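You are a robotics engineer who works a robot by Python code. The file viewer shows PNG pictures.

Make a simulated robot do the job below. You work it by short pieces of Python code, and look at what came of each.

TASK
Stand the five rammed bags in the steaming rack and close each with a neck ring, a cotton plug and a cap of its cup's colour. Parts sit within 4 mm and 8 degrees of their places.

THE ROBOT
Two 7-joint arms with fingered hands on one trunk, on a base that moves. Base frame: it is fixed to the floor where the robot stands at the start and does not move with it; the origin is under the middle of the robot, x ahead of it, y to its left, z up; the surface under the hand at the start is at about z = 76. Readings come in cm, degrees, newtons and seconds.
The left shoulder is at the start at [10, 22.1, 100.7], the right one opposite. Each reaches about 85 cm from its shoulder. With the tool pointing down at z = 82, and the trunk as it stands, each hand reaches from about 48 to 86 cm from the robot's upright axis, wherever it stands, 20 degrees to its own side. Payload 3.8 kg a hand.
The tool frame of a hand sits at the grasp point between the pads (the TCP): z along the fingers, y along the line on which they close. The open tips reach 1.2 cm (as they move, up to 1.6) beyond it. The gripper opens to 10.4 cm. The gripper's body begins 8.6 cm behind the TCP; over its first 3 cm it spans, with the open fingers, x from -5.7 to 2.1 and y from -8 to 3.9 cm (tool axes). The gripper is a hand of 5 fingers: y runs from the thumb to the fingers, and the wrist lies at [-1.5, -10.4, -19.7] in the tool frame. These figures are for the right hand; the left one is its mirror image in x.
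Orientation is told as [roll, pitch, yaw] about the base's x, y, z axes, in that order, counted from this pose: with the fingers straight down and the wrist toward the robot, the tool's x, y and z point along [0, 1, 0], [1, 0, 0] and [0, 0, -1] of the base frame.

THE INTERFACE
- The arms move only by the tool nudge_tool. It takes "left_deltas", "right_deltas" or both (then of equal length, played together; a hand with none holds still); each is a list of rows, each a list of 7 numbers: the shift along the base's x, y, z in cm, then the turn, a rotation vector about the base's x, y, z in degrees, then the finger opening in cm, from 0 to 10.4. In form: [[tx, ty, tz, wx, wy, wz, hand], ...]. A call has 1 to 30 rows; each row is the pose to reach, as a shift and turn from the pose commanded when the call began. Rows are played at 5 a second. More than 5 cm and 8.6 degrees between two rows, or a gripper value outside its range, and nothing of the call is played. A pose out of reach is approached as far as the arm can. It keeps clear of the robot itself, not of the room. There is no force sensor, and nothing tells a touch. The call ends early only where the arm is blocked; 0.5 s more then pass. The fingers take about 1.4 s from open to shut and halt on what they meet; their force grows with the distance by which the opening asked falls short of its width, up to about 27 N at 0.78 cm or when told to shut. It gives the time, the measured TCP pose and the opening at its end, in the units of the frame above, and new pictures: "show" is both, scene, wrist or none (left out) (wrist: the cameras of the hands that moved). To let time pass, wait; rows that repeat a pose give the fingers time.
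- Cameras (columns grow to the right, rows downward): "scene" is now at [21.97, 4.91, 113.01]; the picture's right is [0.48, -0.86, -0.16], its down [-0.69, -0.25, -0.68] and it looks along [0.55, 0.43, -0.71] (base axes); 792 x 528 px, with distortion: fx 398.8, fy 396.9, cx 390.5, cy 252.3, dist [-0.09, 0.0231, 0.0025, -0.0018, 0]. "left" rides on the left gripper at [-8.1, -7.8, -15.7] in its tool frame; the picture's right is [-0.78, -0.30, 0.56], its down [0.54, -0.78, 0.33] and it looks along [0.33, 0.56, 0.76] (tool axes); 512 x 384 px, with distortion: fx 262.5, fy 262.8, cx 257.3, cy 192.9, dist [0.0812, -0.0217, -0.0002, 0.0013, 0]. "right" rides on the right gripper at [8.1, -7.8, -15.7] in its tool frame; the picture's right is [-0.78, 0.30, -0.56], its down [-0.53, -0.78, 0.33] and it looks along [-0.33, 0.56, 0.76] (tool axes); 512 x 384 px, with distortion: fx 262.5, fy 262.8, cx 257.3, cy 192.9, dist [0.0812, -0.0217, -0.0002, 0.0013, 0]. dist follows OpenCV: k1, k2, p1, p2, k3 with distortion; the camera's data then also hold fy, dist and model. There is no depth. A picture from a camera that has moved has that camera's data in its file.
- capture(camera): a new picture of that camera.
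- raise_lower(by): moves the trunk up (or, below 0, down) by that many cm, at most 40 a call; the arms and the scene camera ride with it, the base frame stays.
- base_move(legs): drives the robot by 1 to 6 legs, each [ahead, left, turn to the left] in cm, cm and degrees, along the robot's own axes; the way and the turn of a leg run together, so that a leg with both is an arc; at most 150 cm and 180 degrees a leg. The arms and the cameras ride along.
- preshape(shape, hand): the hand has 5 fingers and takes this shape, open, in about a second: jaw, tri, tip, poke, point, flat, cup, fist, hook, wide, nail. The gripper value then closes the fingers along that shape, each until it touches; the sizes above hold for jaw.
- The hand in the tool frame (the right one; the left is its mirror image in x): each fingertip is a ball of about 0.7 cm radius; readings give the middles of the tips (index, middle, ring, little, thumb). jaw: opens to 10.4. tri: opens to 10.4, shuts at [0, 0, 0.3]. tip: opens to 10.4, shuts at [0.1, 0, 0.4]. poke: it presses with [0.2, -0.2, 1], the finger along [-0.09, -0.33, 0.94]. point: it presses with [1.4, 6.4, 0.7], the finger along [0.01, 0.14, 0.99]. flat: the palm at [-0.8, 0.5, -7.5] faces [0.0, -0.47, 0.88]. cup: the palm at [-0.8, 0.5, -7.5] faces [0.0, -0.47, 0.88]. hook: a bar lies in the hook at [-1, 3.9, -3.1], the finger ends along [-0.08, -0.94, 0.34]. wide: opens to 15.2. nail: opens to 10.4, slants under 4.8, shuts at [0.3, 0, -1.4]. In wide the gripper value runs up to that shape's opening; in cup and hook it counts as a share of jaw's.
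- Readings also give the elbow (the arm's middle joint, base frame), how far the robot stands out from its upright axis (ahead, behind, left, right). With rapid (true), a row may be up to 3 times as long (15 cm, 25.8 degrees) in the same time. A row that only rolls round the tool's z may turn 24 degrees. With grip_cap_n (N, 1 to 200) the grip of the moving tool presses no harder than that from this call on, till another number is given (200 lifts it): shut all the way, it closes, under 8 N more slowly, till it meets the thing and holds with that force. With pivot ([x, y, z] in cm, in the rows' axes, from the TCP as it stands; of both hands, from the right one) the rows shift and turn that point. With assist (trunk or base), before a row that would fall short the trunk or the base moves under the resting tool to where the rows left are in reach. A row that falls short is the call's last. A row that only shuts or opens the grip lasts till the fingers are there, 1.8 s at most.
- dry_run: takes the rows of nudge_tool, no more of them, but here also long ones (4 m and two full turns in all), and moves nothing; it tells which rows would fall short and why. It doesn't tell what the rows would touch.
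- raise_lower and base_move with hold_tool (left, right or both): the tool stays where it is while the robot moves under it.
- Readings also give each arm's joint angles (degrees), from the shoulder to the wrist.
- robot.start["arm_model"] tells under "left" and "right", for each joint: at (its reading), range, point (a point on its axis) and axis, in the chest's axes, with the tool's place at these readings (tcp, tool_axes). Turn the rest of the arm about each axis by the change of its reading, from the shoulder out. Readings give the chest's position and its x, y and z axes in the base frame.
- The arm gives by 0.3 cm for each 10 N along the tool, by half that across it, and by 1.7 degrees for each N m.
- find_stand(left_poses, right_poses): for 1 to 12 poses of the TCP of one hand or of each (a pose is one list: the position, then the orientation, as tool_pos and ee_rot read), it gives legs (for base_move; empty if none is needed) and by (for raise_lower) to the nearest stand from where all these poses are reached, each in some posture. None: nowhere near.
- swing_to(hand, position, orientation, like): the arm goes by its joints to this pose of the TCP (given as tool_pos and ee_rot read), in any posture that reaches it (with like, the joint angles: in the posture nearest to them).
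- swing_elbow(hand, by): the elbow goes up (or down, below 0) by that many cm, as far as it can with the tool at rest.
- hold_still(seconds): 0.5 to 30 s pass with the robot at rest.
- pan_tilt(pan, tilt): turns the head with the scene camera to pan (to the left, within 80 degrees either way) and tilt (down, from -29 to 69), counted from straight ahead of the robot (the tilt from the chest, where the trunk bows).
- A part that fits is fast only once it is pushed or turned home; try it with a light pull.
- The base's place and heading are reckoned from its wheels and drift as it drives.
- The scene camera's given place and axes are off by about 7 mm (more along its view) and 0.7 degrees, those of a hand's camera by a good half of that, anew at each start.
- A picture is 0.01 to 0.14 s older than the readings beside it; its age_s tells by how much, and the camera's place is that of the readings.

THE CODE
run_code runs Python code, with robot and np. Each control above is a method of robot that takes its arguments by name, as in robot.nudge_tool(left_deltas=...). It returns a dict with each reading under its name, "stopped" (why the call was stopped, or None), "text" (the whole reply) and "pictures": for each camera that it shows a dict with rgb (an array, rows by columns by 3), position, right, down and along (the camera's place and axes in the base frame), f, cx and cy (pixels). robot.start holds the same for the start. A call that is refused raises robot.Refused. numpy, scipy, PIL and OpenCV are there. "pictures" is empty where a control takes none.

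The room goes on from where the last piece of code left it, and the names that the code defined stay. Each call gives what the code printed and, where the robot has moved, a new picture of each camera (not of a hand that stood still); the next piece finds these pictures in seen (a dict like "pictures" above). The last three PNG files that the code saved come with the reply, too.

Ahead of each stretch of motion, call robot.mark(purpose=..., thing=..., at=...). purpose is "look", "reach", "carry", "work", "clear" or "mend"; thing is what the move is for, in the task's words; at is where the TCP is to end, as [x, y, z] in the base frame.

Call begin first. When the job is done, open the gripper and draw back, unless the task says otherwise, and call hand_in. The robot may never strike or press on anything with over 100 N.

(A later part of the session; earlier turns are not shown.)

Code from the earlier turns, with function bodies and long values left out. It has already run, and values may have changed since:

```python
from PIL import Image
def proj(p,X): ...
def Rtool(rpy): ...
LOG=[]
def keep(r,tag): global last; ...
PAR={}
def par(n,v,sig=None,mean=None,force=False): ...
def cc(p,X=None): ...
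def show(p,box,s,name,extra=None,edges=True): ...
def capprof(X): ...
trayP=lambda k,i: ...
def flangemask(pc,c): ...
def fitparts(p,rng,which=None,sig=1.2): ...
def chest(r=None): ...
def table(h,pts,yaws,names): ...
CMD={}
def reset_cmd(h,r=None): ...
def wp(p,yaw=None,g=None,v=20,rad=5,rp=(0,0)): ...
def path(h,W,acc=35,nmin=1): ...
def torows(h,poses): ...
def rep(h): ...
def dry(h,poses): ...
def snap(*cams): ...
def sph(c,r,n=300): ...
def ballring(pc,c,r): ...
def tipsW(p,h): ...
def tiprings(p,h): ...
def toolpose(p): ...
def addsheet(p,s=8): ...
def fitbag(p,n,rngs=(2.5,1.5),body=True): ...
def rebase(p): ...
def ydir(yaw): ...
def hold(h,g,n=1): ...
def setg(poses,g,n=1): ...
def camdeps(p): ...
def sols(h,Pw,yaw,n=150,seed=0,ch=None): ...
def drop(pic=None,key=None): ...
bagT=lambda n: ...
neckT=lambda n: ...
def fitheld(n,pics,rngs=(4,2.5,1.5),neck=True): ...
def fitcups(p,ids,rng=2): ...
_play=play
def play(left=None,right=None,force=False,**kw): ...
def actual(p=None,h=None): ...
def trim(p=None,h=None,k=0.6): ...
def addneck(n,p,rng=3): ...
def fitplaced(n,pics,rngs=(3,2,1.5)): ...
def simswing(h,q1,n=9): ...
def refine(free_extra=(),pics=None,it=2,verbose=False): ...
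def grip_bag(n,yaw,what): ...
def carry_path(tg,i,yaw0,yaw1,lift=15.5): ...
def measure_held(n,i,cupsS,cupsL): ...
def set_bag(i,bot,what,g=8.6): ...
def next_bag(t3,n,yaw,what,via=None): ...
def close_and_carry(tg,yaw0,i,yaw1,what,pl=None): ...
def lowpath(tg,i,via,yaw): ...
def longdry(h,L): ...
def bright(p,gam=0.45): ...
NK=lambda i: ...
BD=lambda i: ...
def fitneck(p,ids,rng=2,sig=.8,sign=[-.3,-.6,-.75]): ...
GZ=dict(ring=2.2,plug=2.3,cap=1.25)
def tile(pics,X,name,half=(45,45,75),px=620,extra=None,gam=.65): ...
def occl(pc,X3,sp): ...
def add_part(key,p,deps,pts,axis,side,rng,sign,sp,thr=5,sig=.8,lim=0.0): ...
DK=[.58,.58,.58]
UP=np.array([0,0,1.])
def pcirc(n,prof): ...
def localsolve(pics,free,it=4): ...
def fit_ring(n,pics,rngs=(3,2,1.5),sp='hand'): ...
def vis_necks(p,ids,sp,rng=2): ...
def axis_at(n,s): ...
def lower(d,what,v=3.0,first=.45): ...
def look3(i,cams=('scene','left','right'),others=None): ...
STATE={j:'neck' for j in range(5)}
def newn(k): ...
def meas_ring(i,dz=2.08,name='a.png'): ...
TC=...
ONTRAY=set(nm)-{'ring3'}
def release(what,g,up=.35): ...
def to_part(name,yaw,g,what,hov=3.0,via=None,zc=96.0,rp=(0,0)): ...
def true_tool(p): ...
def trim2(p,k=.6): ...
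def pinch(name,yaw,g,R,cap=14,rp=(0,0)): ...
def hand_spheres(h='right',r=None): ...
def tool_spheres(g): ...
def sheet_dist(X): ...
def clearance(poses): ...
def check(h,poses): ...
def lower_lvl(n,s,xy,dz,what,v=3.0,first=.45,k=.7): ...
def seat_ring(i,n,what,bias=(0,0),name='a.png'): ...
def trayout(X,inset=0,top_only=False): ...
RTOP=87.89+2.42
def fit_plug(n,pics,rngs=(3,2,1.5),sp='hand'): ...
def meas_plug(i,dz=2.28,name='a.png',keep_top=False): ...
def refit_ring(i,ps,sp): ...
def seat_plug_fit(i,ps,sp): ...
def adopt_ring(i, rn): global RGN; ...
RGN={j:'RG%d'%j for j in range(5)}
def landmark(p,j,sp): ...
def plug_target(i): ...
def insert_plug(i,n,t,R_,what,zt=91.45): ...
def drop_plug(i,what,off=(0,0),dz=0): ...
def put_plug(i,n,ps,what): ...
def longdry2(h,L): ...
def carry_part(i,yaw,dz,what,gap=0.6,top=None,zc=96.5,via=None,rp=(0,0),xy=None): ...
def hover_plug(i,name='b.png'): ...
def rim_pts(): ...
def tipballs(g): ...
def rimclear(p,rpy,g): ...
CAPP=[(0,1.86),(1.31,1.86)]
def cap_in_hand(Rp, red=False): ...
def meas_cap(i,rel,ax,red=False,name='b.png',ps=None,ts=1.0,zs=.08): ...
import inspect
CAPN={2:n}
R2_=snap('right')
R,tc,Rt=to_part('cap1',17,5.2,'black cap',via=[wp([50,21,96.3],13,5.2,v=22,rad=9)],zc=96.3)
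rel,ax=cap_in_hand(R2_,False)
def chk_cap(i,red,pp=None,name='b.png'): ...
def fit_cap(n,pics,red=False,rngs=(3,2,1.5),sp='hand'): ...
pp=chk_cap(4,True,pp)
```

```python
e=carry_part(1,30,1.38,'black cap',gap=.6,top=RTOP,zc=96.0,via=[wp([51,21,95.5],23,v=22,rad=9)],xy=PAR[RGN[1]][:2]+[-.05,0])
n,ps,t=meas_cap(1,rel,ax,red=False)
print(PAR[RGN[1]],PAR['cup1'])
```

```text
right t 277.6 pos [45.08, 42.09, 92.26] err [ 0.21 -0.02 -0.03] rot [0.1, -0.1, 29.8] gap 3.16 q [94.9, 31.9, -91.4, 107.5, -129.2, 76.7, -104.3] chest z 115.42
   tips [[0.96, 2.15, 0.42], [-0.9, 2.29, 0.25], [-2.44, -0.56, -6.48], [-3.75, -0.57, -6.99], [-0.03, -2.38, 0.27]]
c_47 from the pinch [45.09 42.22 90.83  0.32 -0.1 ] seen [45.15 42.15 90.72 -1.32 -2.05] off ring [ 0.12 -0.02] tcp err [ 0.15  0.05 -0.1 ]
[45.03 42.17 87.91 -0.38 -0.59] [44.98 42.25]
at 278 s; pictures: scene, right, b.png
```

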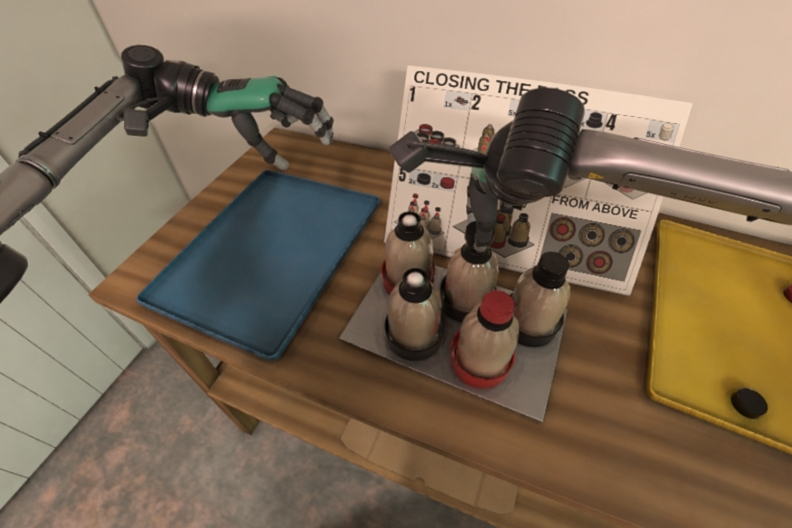

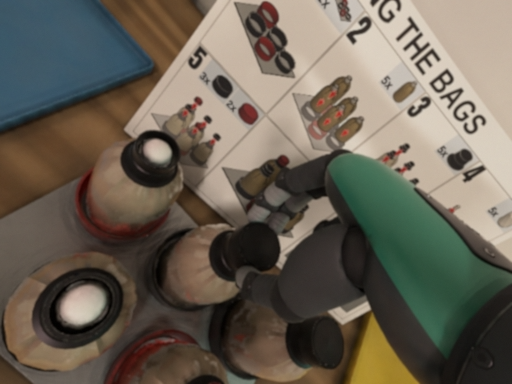

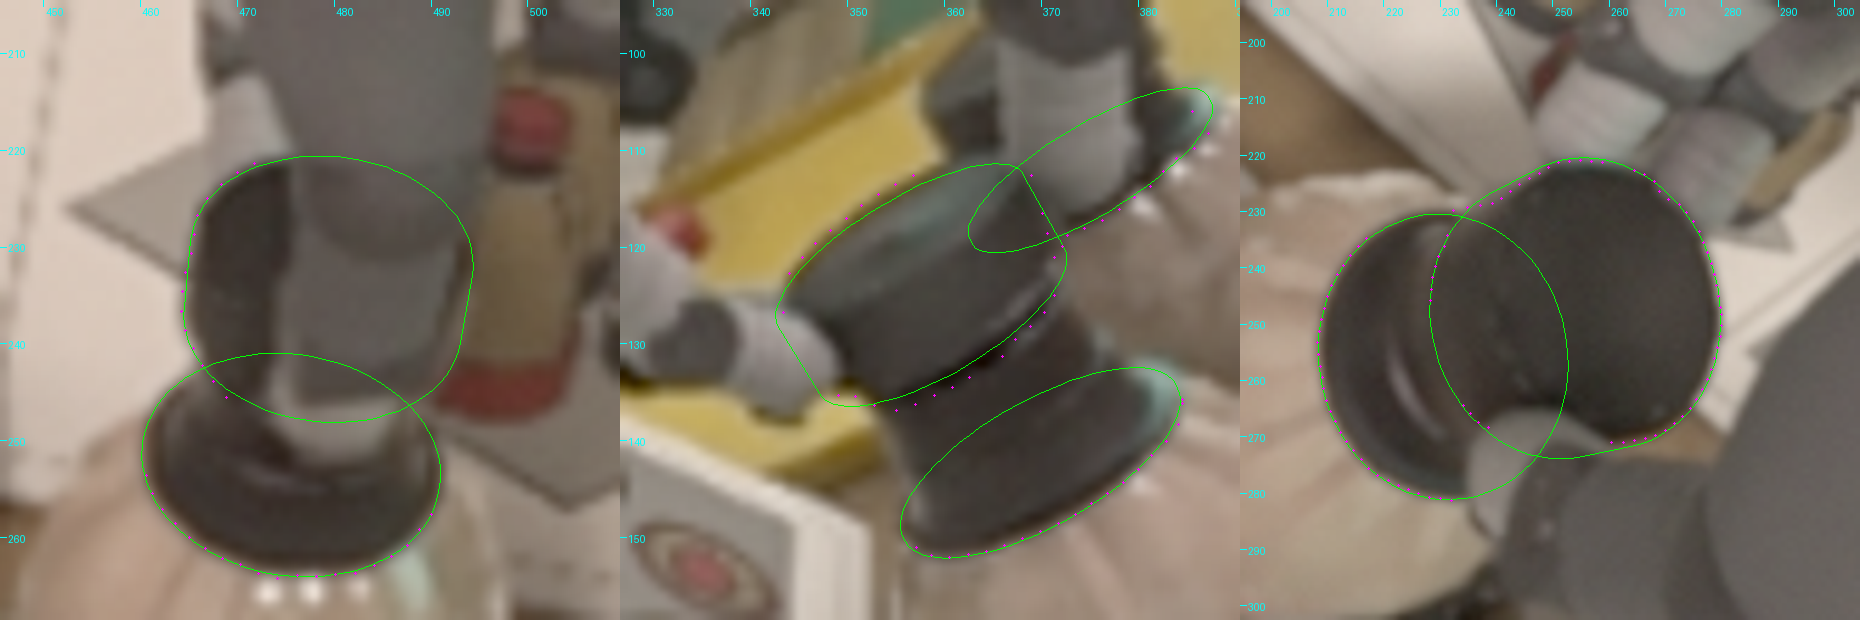

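```python
PAR[n][:]=[45.11,42.19,90.8,0,0]
lower_lvl(n,0,np.array([45.01,42.19]),-2.05,'black cap',first=.35)
n,ps,t=meas_cap(1,rel,ax,red=False,zs=.3,ts=1.5)
```

```text
right t 278.8 pos [44.92, 42.19, 90.57] err [0.15 0.08 0.33] rot [0.1, -0.4, 29.8] gap 3.16 q [93.4, 31.6, -92.7, 107.3, -131.5, 75.5, -103.1] chest z 115.47
   tips [[0.96, 2.15, 0.42], [-0.9, 2.29, 0.25], [-2.44, -0.56, -6.48], [-3.75, -0.57, -6.99], [-0.03, -2.38, 0.27]]
c_48 from the pinch [44.95 42.27 89.23  0.51 -0.22] seen [44.98 42.17 89.29  0.28  0.95] off ring [-0.05 -0.  ] tcp err [0.11 0.1  0.34]
at 279 s; pictures: scene, right, b.png
```

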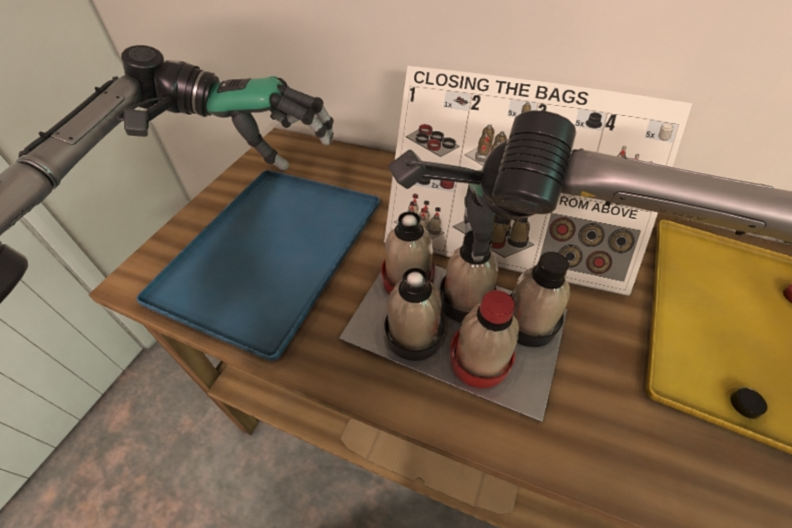

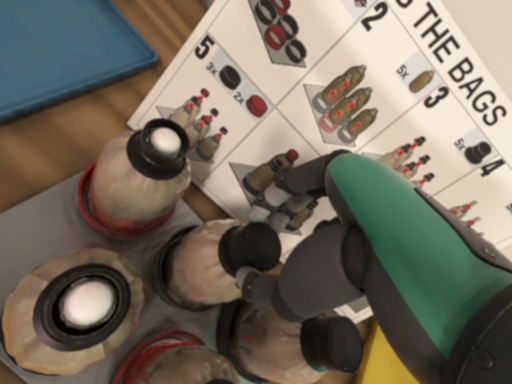

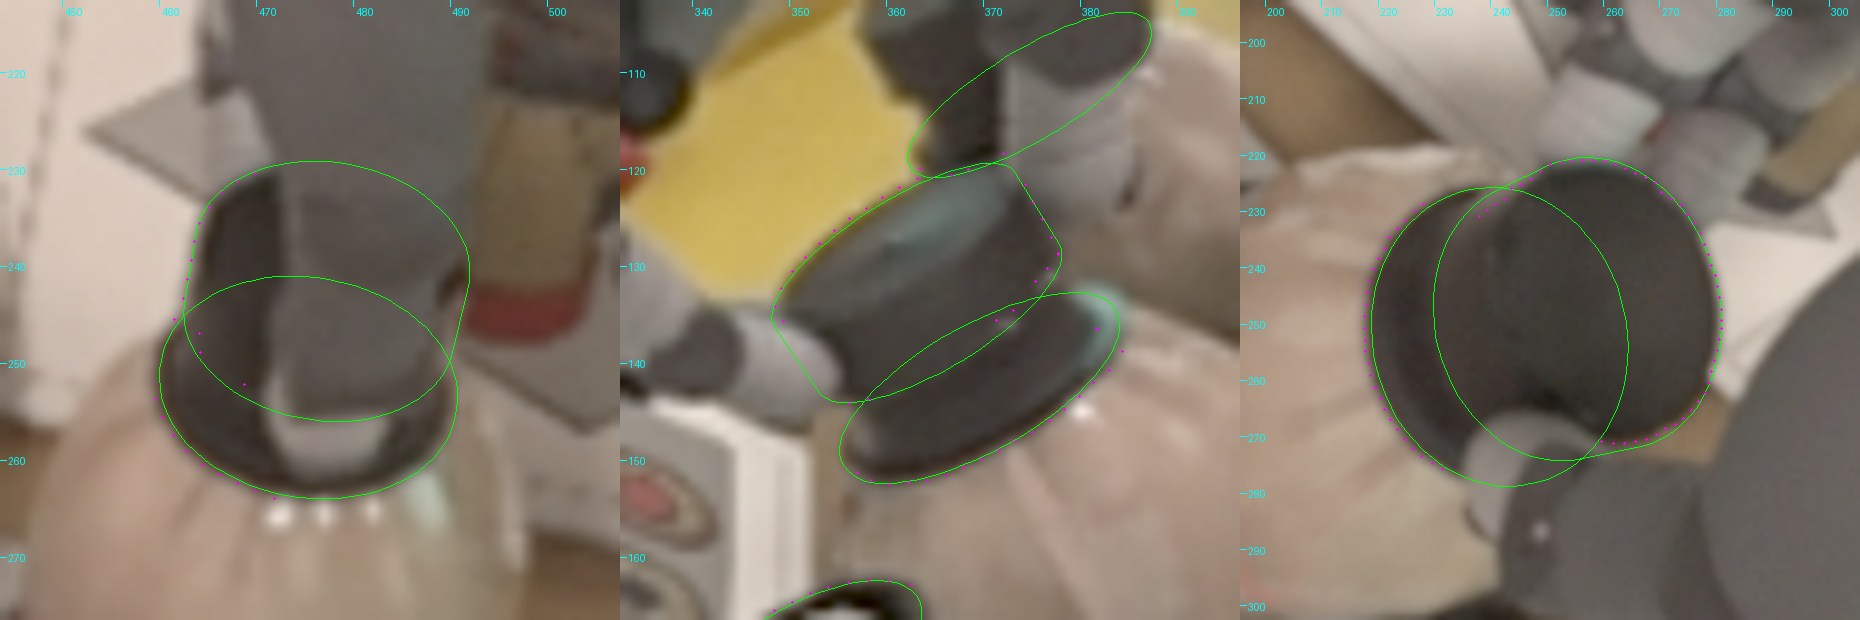

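```python
STATE[1]='cap';CAPN[1]=n
release('black cap',5.0,up=.7)
R,tc,Rt=to_part('cap4',12,5.2,'black cap',via=[wp([52,24,96.3],22,5.2,v=22,rad=8)],zc=96.3)
```

```text
right t 283.9 pos [51.77, 2.76, 80.79] err [0.01 0.19 0.1 ] rot [0.3, -0.1, 12.0] gap 5.16 q [78.2, 97.4, -96.9, 124.0, -139.5, 42.9, -116.3] chest z 114.86
   tips [[0.8, 3.19, 0.44], [-0.9, 3.29, 0.36], [-2.53, -0.71, -5.57], [-3.54, -0.8, -6.16], [0.05, -3.41, 0.25]]
cap4 [51.86  2.59] -> [51.86  2.59] vis 1 cam tcp err [-0.04  0.21  0.1 ] [ 0.29 -0.03 12.13]
at 284 s; pictures: scene, right, a.png
```

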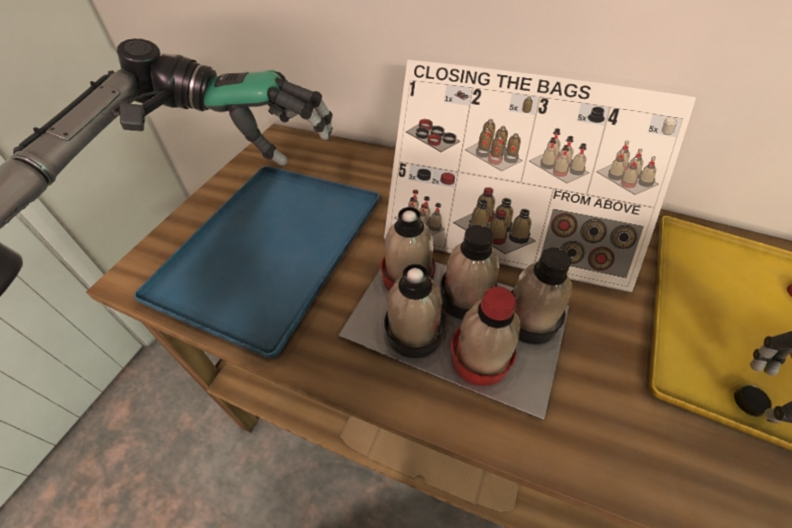

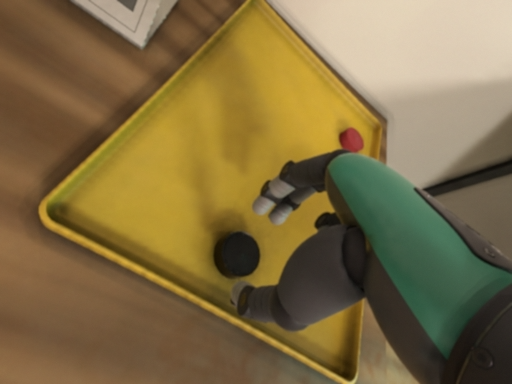

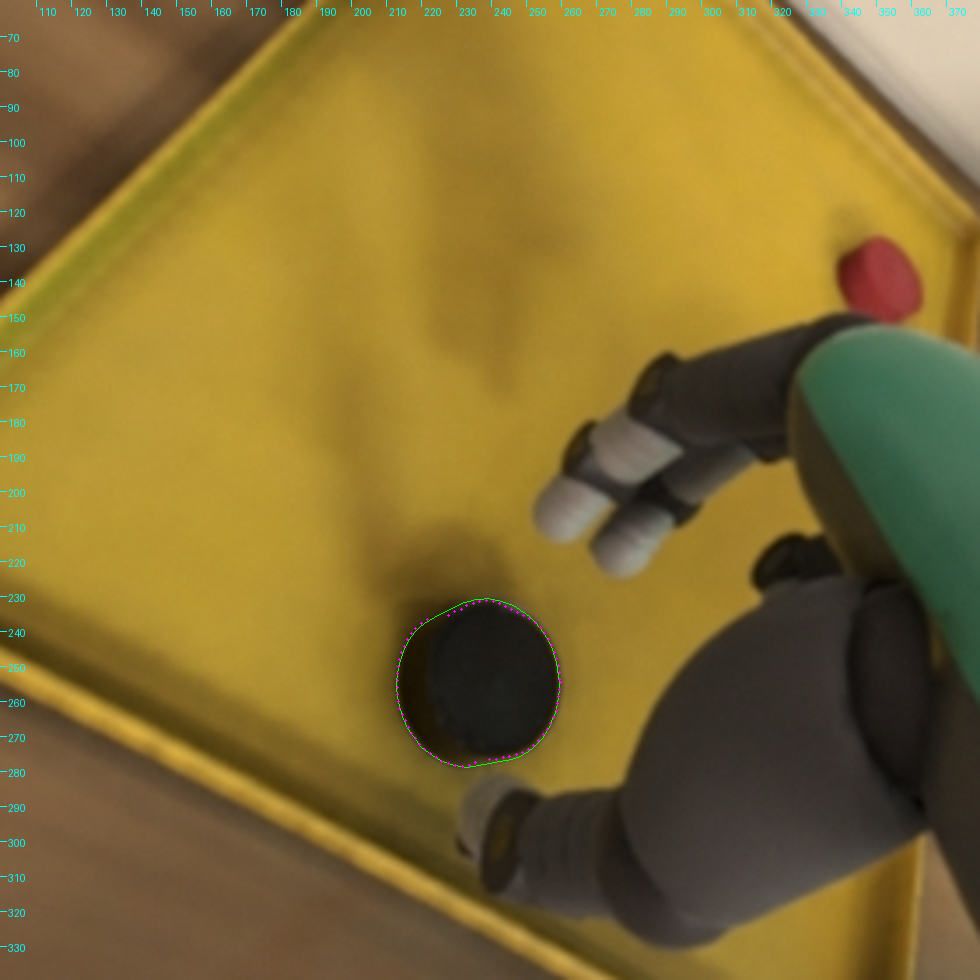

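```python
pc=cc(R)
def bp(pc,uv,z):
    from scipy.optimize import least_squares
    return least_squares(lambda x:proj(pc,[x[0],x[1],z])[0]-np.array(uv),[50,3]).x
for z in(77.0,77.5):
    a=bp(pc,(150,272),z);b=bp(pc,(270,333),z);d=(b-a)/np.linalg.norm(b-a);nn=np.array([-d[1],d[0]])
    print(z,a,b,'dist',(PAR['cap4']-a)@nn,nn)
print(TC if 'TC' in globals() else None, PAR['trayZ'])
```

```text
77.0 [46.73  7.17] [48.74 -3.3 ] dist 4.171441963252192 [0.98 0.19]
77.5 [46.62  7.22] [48.58 -2.97] dist 4.26847270697222 [0.98 0.19]
[array([45.74, 14.29, 76.62]), array([82.09, 20.22, 77.54]), array([86.02, -6.53, 77.89]), array([ 50.  , -12.66,  77.51])] [76.31]
at 284 s; pictures: none, as the robot has not moved
```

```python
keep=PAR['cap4'].copy();PAR['cap4']=keep+0.1*ydir(12)[:2]
pinch('cap4',12,4.3,R,cap=12);PAR['cap4']=keep
R2_=snap('right')
rel,ax=cap_in_hand(R2_,False);print(rel,ax)
pp=chk_cap(1,False)
```

```text
Traceback (most recent call last):
  File "code98", line 2, in <module>
    pinch('cap4',12,4.3,R,cap=12);PAR['cap4']=keep
    ~~~~~^^^^^^^^^^^^^^^^^^^^^^^^
  File "code51", line 31, in pinch
    play(right=path('right',[wp(tg+[0,0,1.8],yaw,g,v=7,rad=.6,rp=rp),wp(tg,yaw,g,v=6,rp=rp)]),quiet=True)
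    ~~~~^^^^^^^^^^^^^^^^^^^^^^^^^^^^^^^^^^^^^^^^^^^^^^^^^^^^^^^^^^^^^^^^^^^^^^^^^^^^^^^^^^^^^^^^^^^^^^^^^
  File "code27", line 12, in play
    r=_play(left=left,right=right,**kw)
  File "code18", line 37, in play
    r=robot.nudge_tool(**a,show=show if i+30>=n else 'none',**kw);keep(r,tag)
                                                                  ~~~~^^^^^^^
TypeError: 'numpy.ndarray' object is not callable
at 285 s; pictures: scene, right
```

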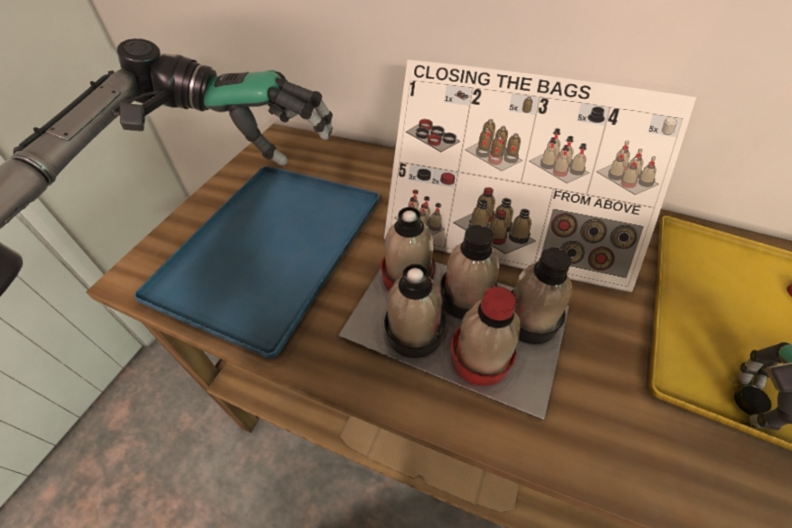

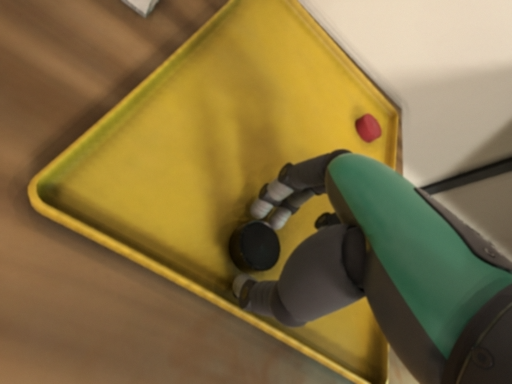

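```python
import linecache,re
PAR['cap4']=keep.copy()
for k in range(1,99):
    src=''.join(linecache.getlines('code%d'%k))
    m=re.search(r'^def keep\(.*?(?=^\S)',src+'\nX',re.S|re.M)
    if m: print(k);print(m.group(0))
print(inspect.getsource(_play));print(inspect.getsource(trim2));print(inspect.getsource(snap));print(CMD['right'])
```

```text
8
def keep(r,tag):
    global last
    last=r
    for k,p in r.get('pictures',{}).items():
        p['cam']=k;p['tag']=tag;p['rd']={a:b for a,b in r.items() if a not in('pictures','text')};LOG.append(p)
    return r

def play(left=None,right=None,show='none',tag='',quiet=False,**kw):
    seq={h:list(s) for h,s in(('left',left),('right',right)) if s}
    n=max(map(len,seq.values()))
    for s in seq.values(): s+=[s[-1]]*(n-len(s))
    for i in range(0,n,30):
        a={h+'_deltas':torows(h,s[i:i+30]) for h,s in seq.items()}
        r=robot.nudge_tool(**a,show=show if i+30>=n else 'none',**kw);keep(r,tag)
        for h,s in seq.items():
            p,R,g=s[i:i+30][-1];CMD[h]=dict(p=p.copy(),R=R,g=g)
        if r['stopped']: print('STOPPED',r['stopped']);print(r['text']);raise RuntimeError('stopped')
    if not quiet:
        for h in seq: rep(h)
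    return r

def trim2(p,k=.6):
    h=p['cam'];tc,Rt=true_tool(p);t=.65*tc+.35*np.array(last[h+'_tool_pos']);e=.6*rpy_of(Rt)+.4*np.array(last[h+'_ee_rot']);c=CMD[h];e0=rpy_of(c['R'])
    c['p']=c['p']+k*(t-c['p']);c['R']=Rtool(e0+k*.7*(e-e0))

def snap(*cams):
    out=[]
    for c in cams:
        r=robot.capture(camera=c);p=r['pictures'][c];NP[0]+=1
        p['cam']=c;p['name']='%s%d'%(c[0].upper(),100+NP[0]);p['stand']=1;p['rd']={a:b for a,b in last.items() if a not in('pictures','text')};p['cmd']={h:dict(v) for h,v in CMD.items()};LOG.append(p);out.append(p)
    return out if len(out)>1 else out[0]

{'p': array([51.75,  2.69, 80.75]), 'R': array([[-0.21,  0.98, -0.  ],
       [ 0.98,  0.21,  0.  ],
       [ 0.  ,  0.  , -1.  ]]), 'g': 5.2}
at 285 s; pictures: none, as the robot has not moved
```

```python
def keep(r,tag):
    global last
    last=r
    for k,p in r.get('pictures',{}).items():
        p['cam']=k;p['tag']=tag;p['rd']={a:b for a,b in r.items() if a not in('pictures','text')};LOG.append(p)
    return r
CMD['right']=dict(p=np.r_[PAR['cap4'],PAR['trayZ'][0]+GZ['cap']],R=Rtool(np.array([0,0,12.])),g=4.3)
print(CMD['right'])
play(right=hold('right',0),grip_cap_n=12);ONTRAY.discard('cap4')
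R2_=snap('right')
rel,ax=cap_in_hand(R2_,False);print(rel,ax)
pp=chk_cap(1,False)
```

```text
{'p': array([51.86,  2.59, 77.69]), 'R': array([[-0.21,  0.98,  0.  ],
       [ 0.98,  0.21,  0.  ],
       [ 0.  ,  0.  , -1.  ]]), 'g': 4.3}
right t 286.4 pos [51.92, 2.63, 77.71] err [0.06 0.04 0.02] rot [0.1, -0.2, 11.8] gap 3.17 q [75.5, 94.5, -99.3, 120.9, -146.1, 40.2, -110.5] chest z 114.86
   tips [[0.84, 2.17, 0.43], [-0.91, 2.41, 0.39], [-2.48, -0.64, -6.03], [-3.64, -0.64, -6.65], [-0.05, -2.36, 0.34]]
[-0.04  0.08  1.4 ] [ 0.  0. -1.]
1 [44.93 42.23 89.43  0.03  4.77] [0.04 0.03 0.03 1.19 1.13] off cup [-0.05 -0.02]
at 286 s; pictures: scene, right, b.png
```

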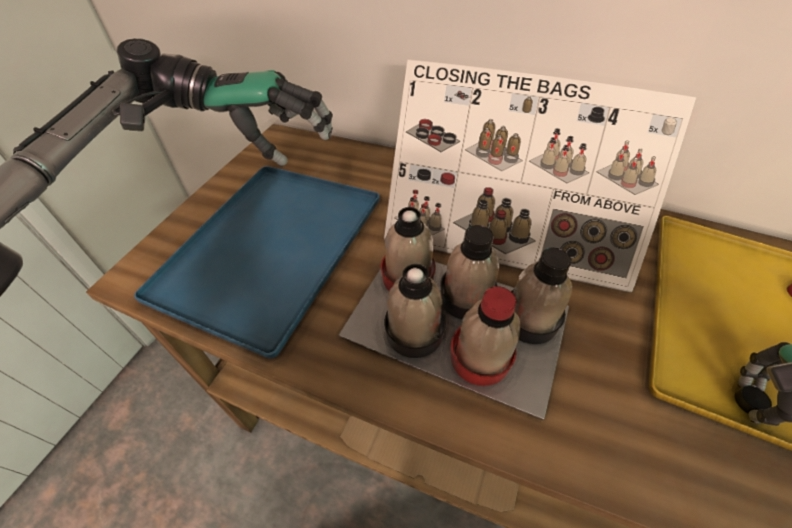

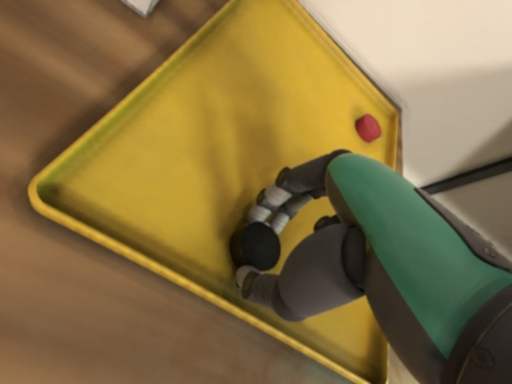

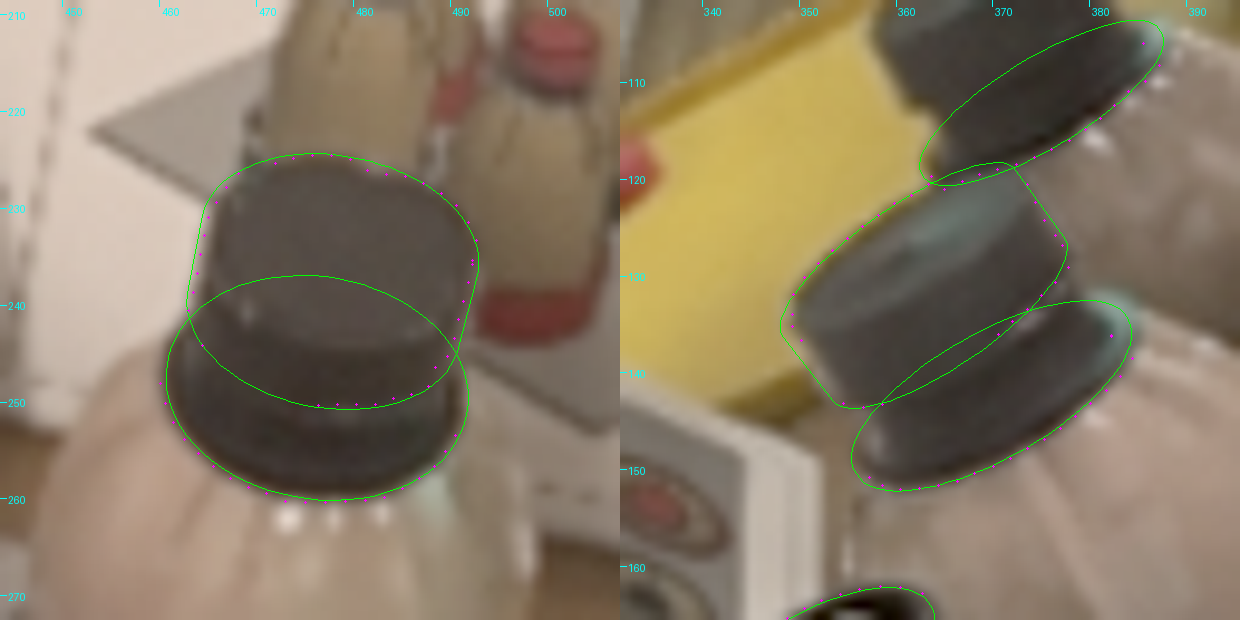

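```python
e=carry_part(3,27,1.40,'black cap',gap=.6,top=RTOP,zc=96.0,via=[wp([48,24,95.5],18,v=22,rad=9)],xy=PAR[RGN[3]][:2]+[-.05,0])
n,ps,t=meas_cap(3,rel,ax,red=False,ts=.6)
print(PAR[RGN[3]],PAR['cup3'])
```

```text
right t 291.0 pos [34.89, 45.12, 92.17] err [-0.04 -0.25 -0.14] rot [0.2, 0.1, 26.7] gap 3.21 q [92.8, 20.2, -88.6, 113.9, -132.0, 92.1, -89.5] chest z 114.59
   tips [[0.84, 2.17, 0.43], [-0.97, 2.3, 0.29], [-2.51, -0.45, -6.48], [-3.67, -0.44, -7.02], [-0.05, -2.36, 0.34]]
c_51 from the pinch [35.06 45.24 90.92  0.    0.28] seen [34.99 45.28 91.1  -0.44  0.29] off ring [-0.1  -0.15] tcp err [ 0.05 -0.13  0.01]
[35.09 45.42 87.89 -0.07 -0.2 ] [35.2  45.46]
at 291 s; pictures: scene, right, b.png
```

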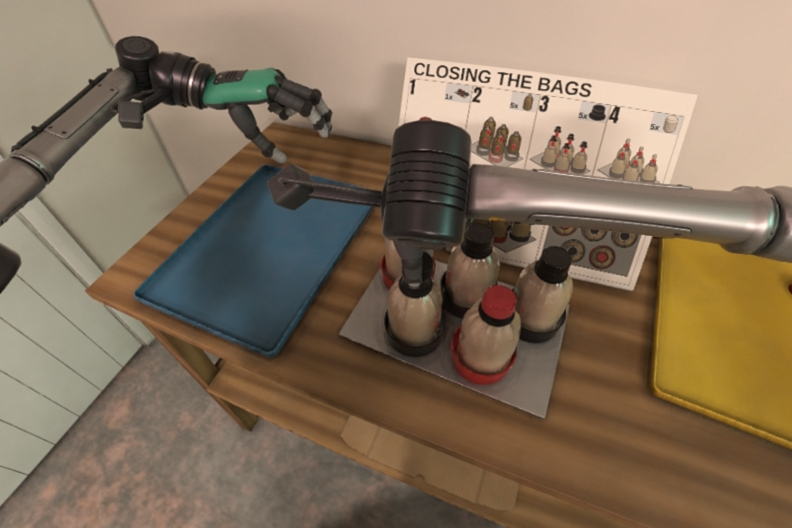

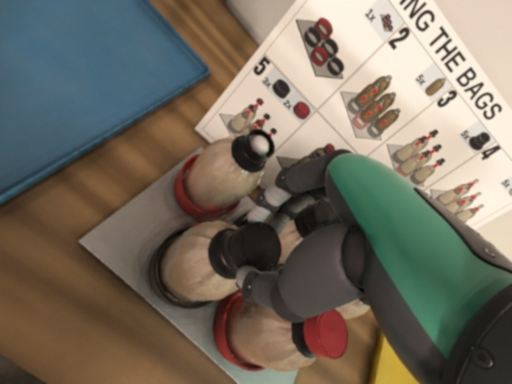

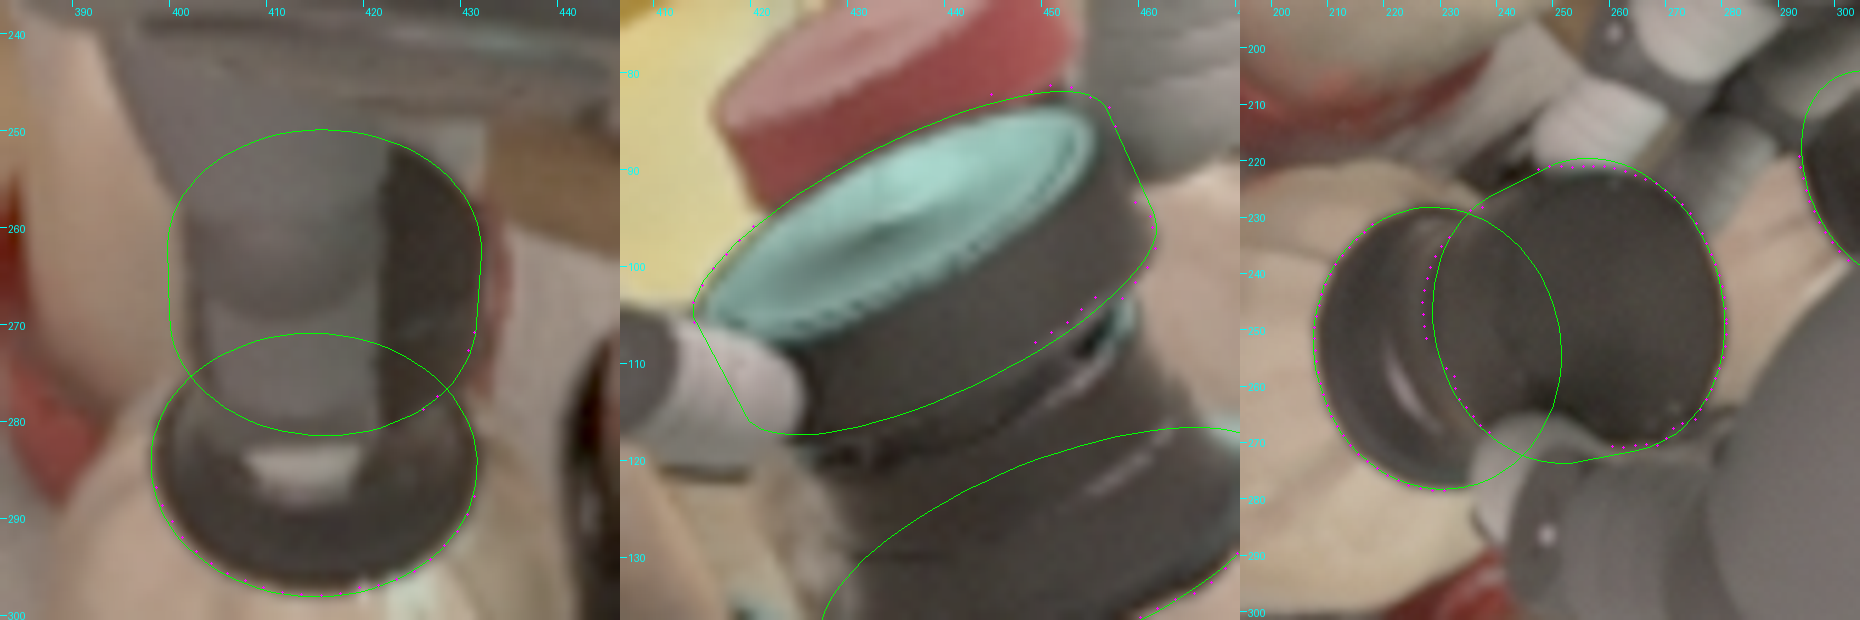

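```python
PAR[n][:]=[35.05,45.23,90.9,0,0]
lower_lvl(n,0,np.array([35.11,45.42]),-2.1,'black cap',first=.35)
n,ps,t=meas_cap(3,rel,ax,red=False,zs=.15,ts=1.0)
```

```text
right t 292.4 pos [35.08, 45.37, 90.62] err [ 0.09 -0.19  0.41] rot [0.2, -0.1, 26.8] gap 3.21 q [91.6, 19.8, -90.5, 113.2, -134.3, 90.6, -88.8] chest z 114.71
   tips [[0.84, 2.17, 0.43], [-0.97, 2.3, 0.29], [-2.51, -0.45, -6.48], [-3.67, -0.44, -7.02], [-0.05, -2.36, 0.34]]
c_52 from the pinch [35.07 45.46 89.2   0.21  0.02] seen [35.04 45.46 89.42  1.04 -0.44] off ring [-0.05  0.04] tcp err [-0.01 -0.11  0.39]
at 292 s; pictures: scene, right, b.png
```

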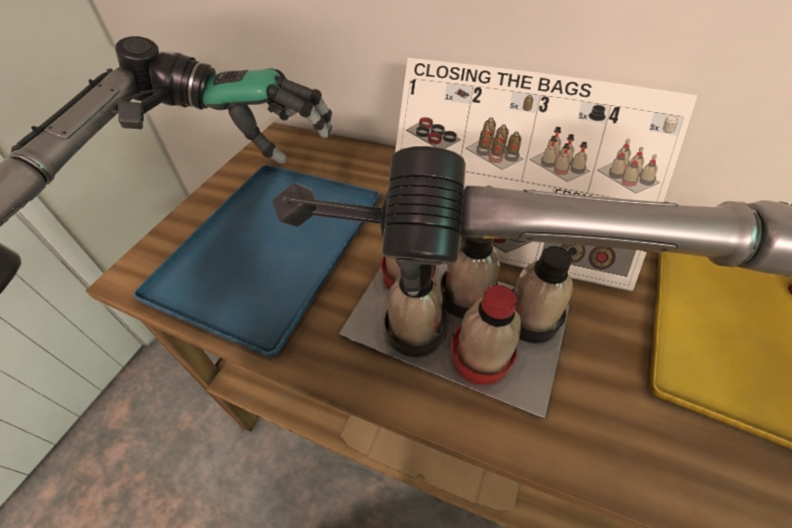

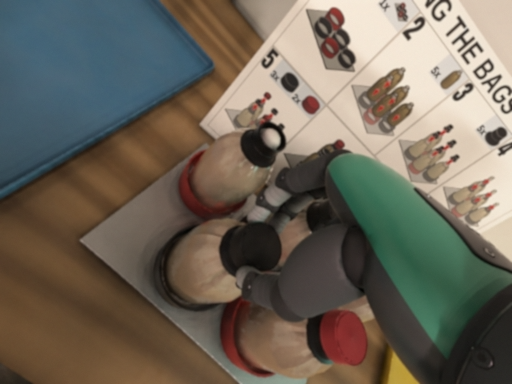

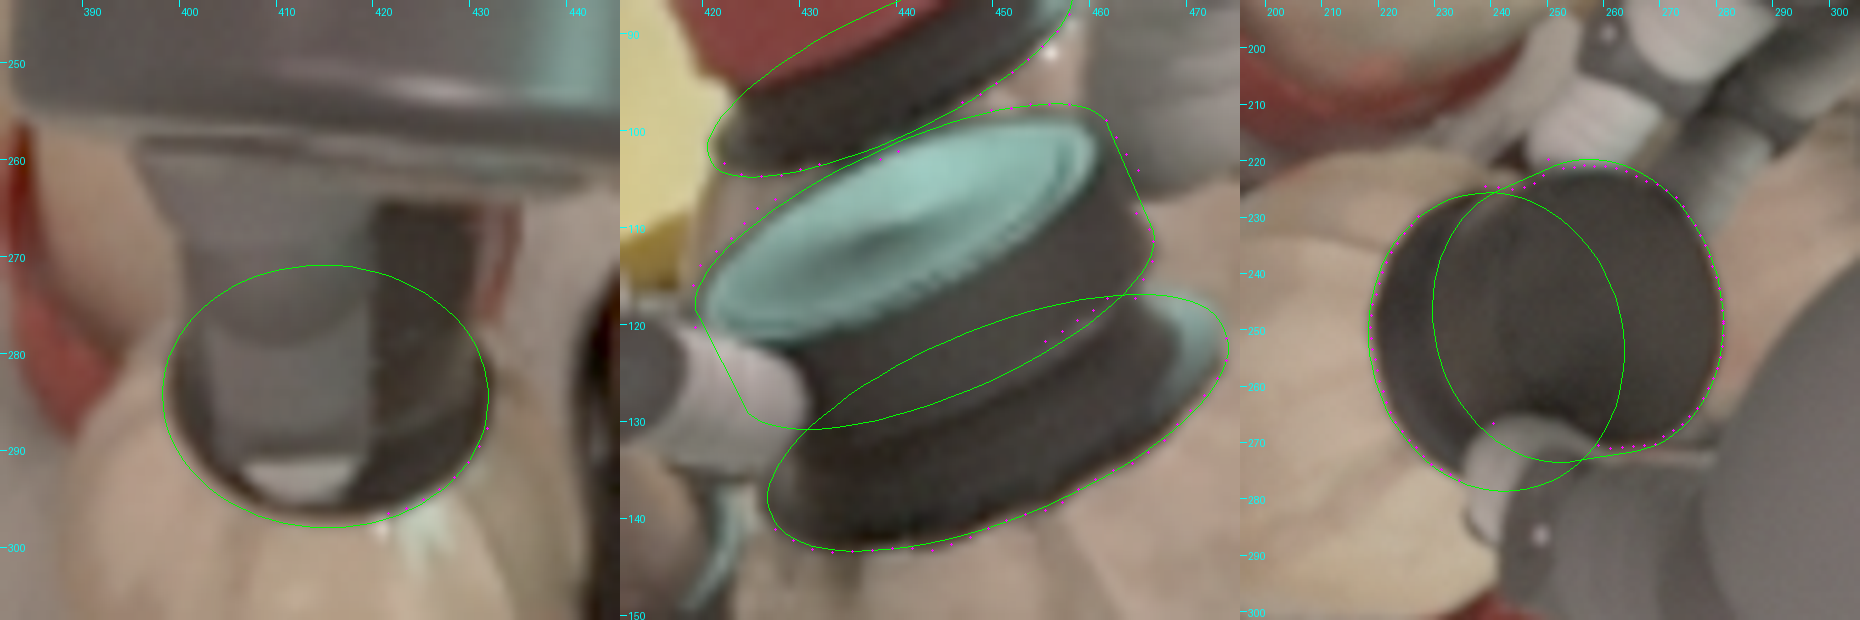

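```python
STATE[3]='cap';CAPN[3]=n
release('black cap',5.0,up=.75)
R,tc,Rt=to_part('cap0',-2,5.0,'red cap',via=[wp([52,23,96.3],16,5.0,v=22,rad=9)],zc=96.3)
```

```text
right t 298.5 pos [77.15, -3.05, 80.57] err [-0.17 -0.16 -0.12] rot [-0.2, 0.0, -2.1] gap 4.95 q [78.5, 59.0, -83.2, 52.1, -109.7, 41.6, -150.5] chest z 114.81
   tips [[0.97, 3.19, 0.38], [-0.77, 3.21, 0.45], [-2.48, -0.74, -5.56], [-3.58, -0.89, -6.19], [0.01, -3.3, 0.34]]
cap0 [77.42 -2.89] -> [77.42 -2.89] vis 1 cam tcp err [-0.11 -0.11 -0.21] [-0.19  0.07 -2.2 ]
at 299 s; pictures: scene, right, a.png
```

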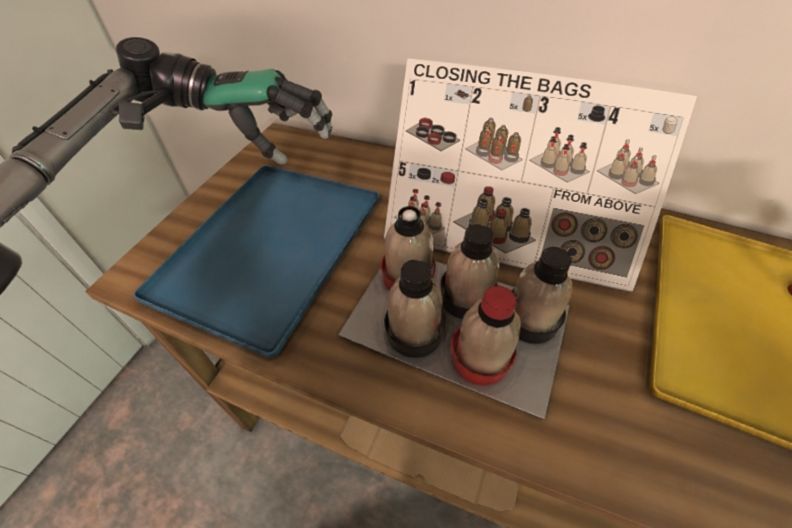

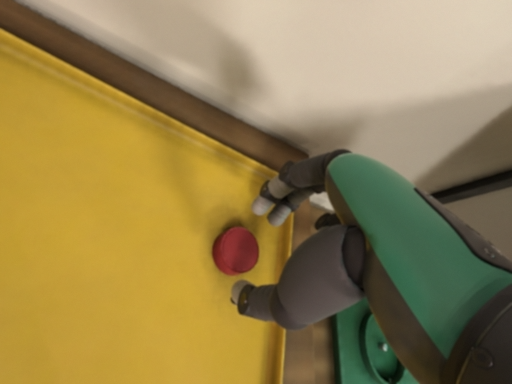

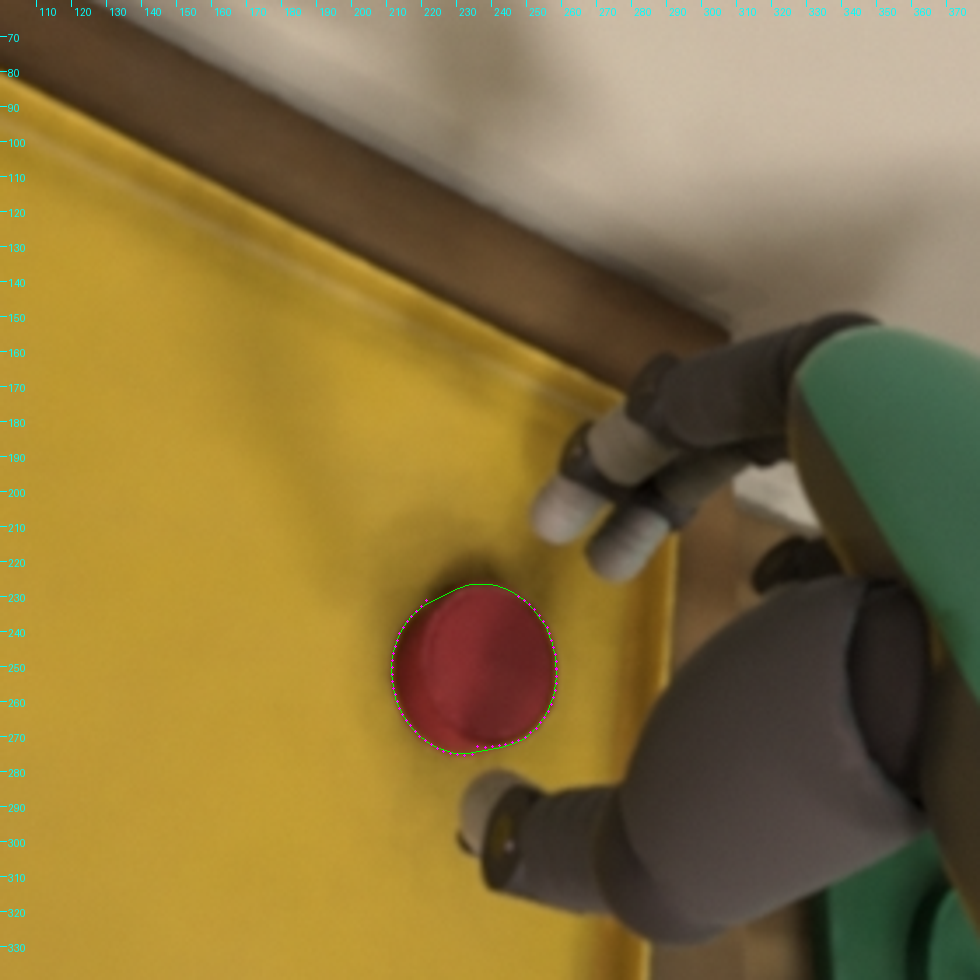

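```python
pinch('cap0',-2,4.9,R,cap=12)
R2_=snap('right')
rel,ax=cap_in_hand(R2_,True);print(rel,ax)
pp=look3(-1,cams=('scene','left'));localsolve(pp,[])
def over(pics,i,z=89.28,half=(30,30,45),name='b.png'):
    nn=newn('c');par(nn,[*PAR[RGN[i]][:2],z,0,0],[.15,.15,.3,3,3],force=True);return nn
crop_=[]
for i in(1,3,2):
    row=[]
    for p in pp:
        X=np.r_[PAR[RGN[i]][:2],89.6];u,v=proj(cc(p),X)[0].astype(int);hf=30
        im=Image.fromarray(np.asarray(bright(p,.5)['rgb'],np.uint8)[v-hf:v+hf,u-hf:u+hf]).resize((600,600),Image.BICUBIC)
        from PIL import ImageDraw
        d=ImageDraw.Draw(im)
        for zz,r in((90.59,1.80),(89.28,1.80)):
            a=np.linspace(0,2*np.pi,40);q=proj(cc(p),np.c_[X[0]+r*np.cos(a),X[1]+r*np.sin(a),0*a+zz])
            for x,y in q: x=(x-(u-hf)+.5)*10;y=(y-(v-hf)+.5)*10;d.ellipse((x-1.5,y-1.5,x+1.5,y+1.5),fill=(0,255,0))
        row.append(np.asarray(im))
    crop_.append(np.vstack(row))
Image.fromarray(np.hstack(crop_)).save('b.png')
```

```text
right t 300.9 pos [77.44, -2.88, 77.84] err [0.12 0.01 0.15] rot [-0.2, -0.1, -2.1] gap 3.02 q [75.9, 55.9, -83.3, 47.3, -108.6, 38.3, -151.8] chest z 114.81
   tips [[0.91, 2.09, 0.33], [-0.89, 2.14, 0.35], [-2.5, -0.69, -5.6], [-3.61, -0.73, -6.42], [0.0, -2.61, 0.3]]
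[-0.05 -0.1   1.5 ] [-0.  0. -1.]
at 301 s; pictures: scene, right, b.png
```

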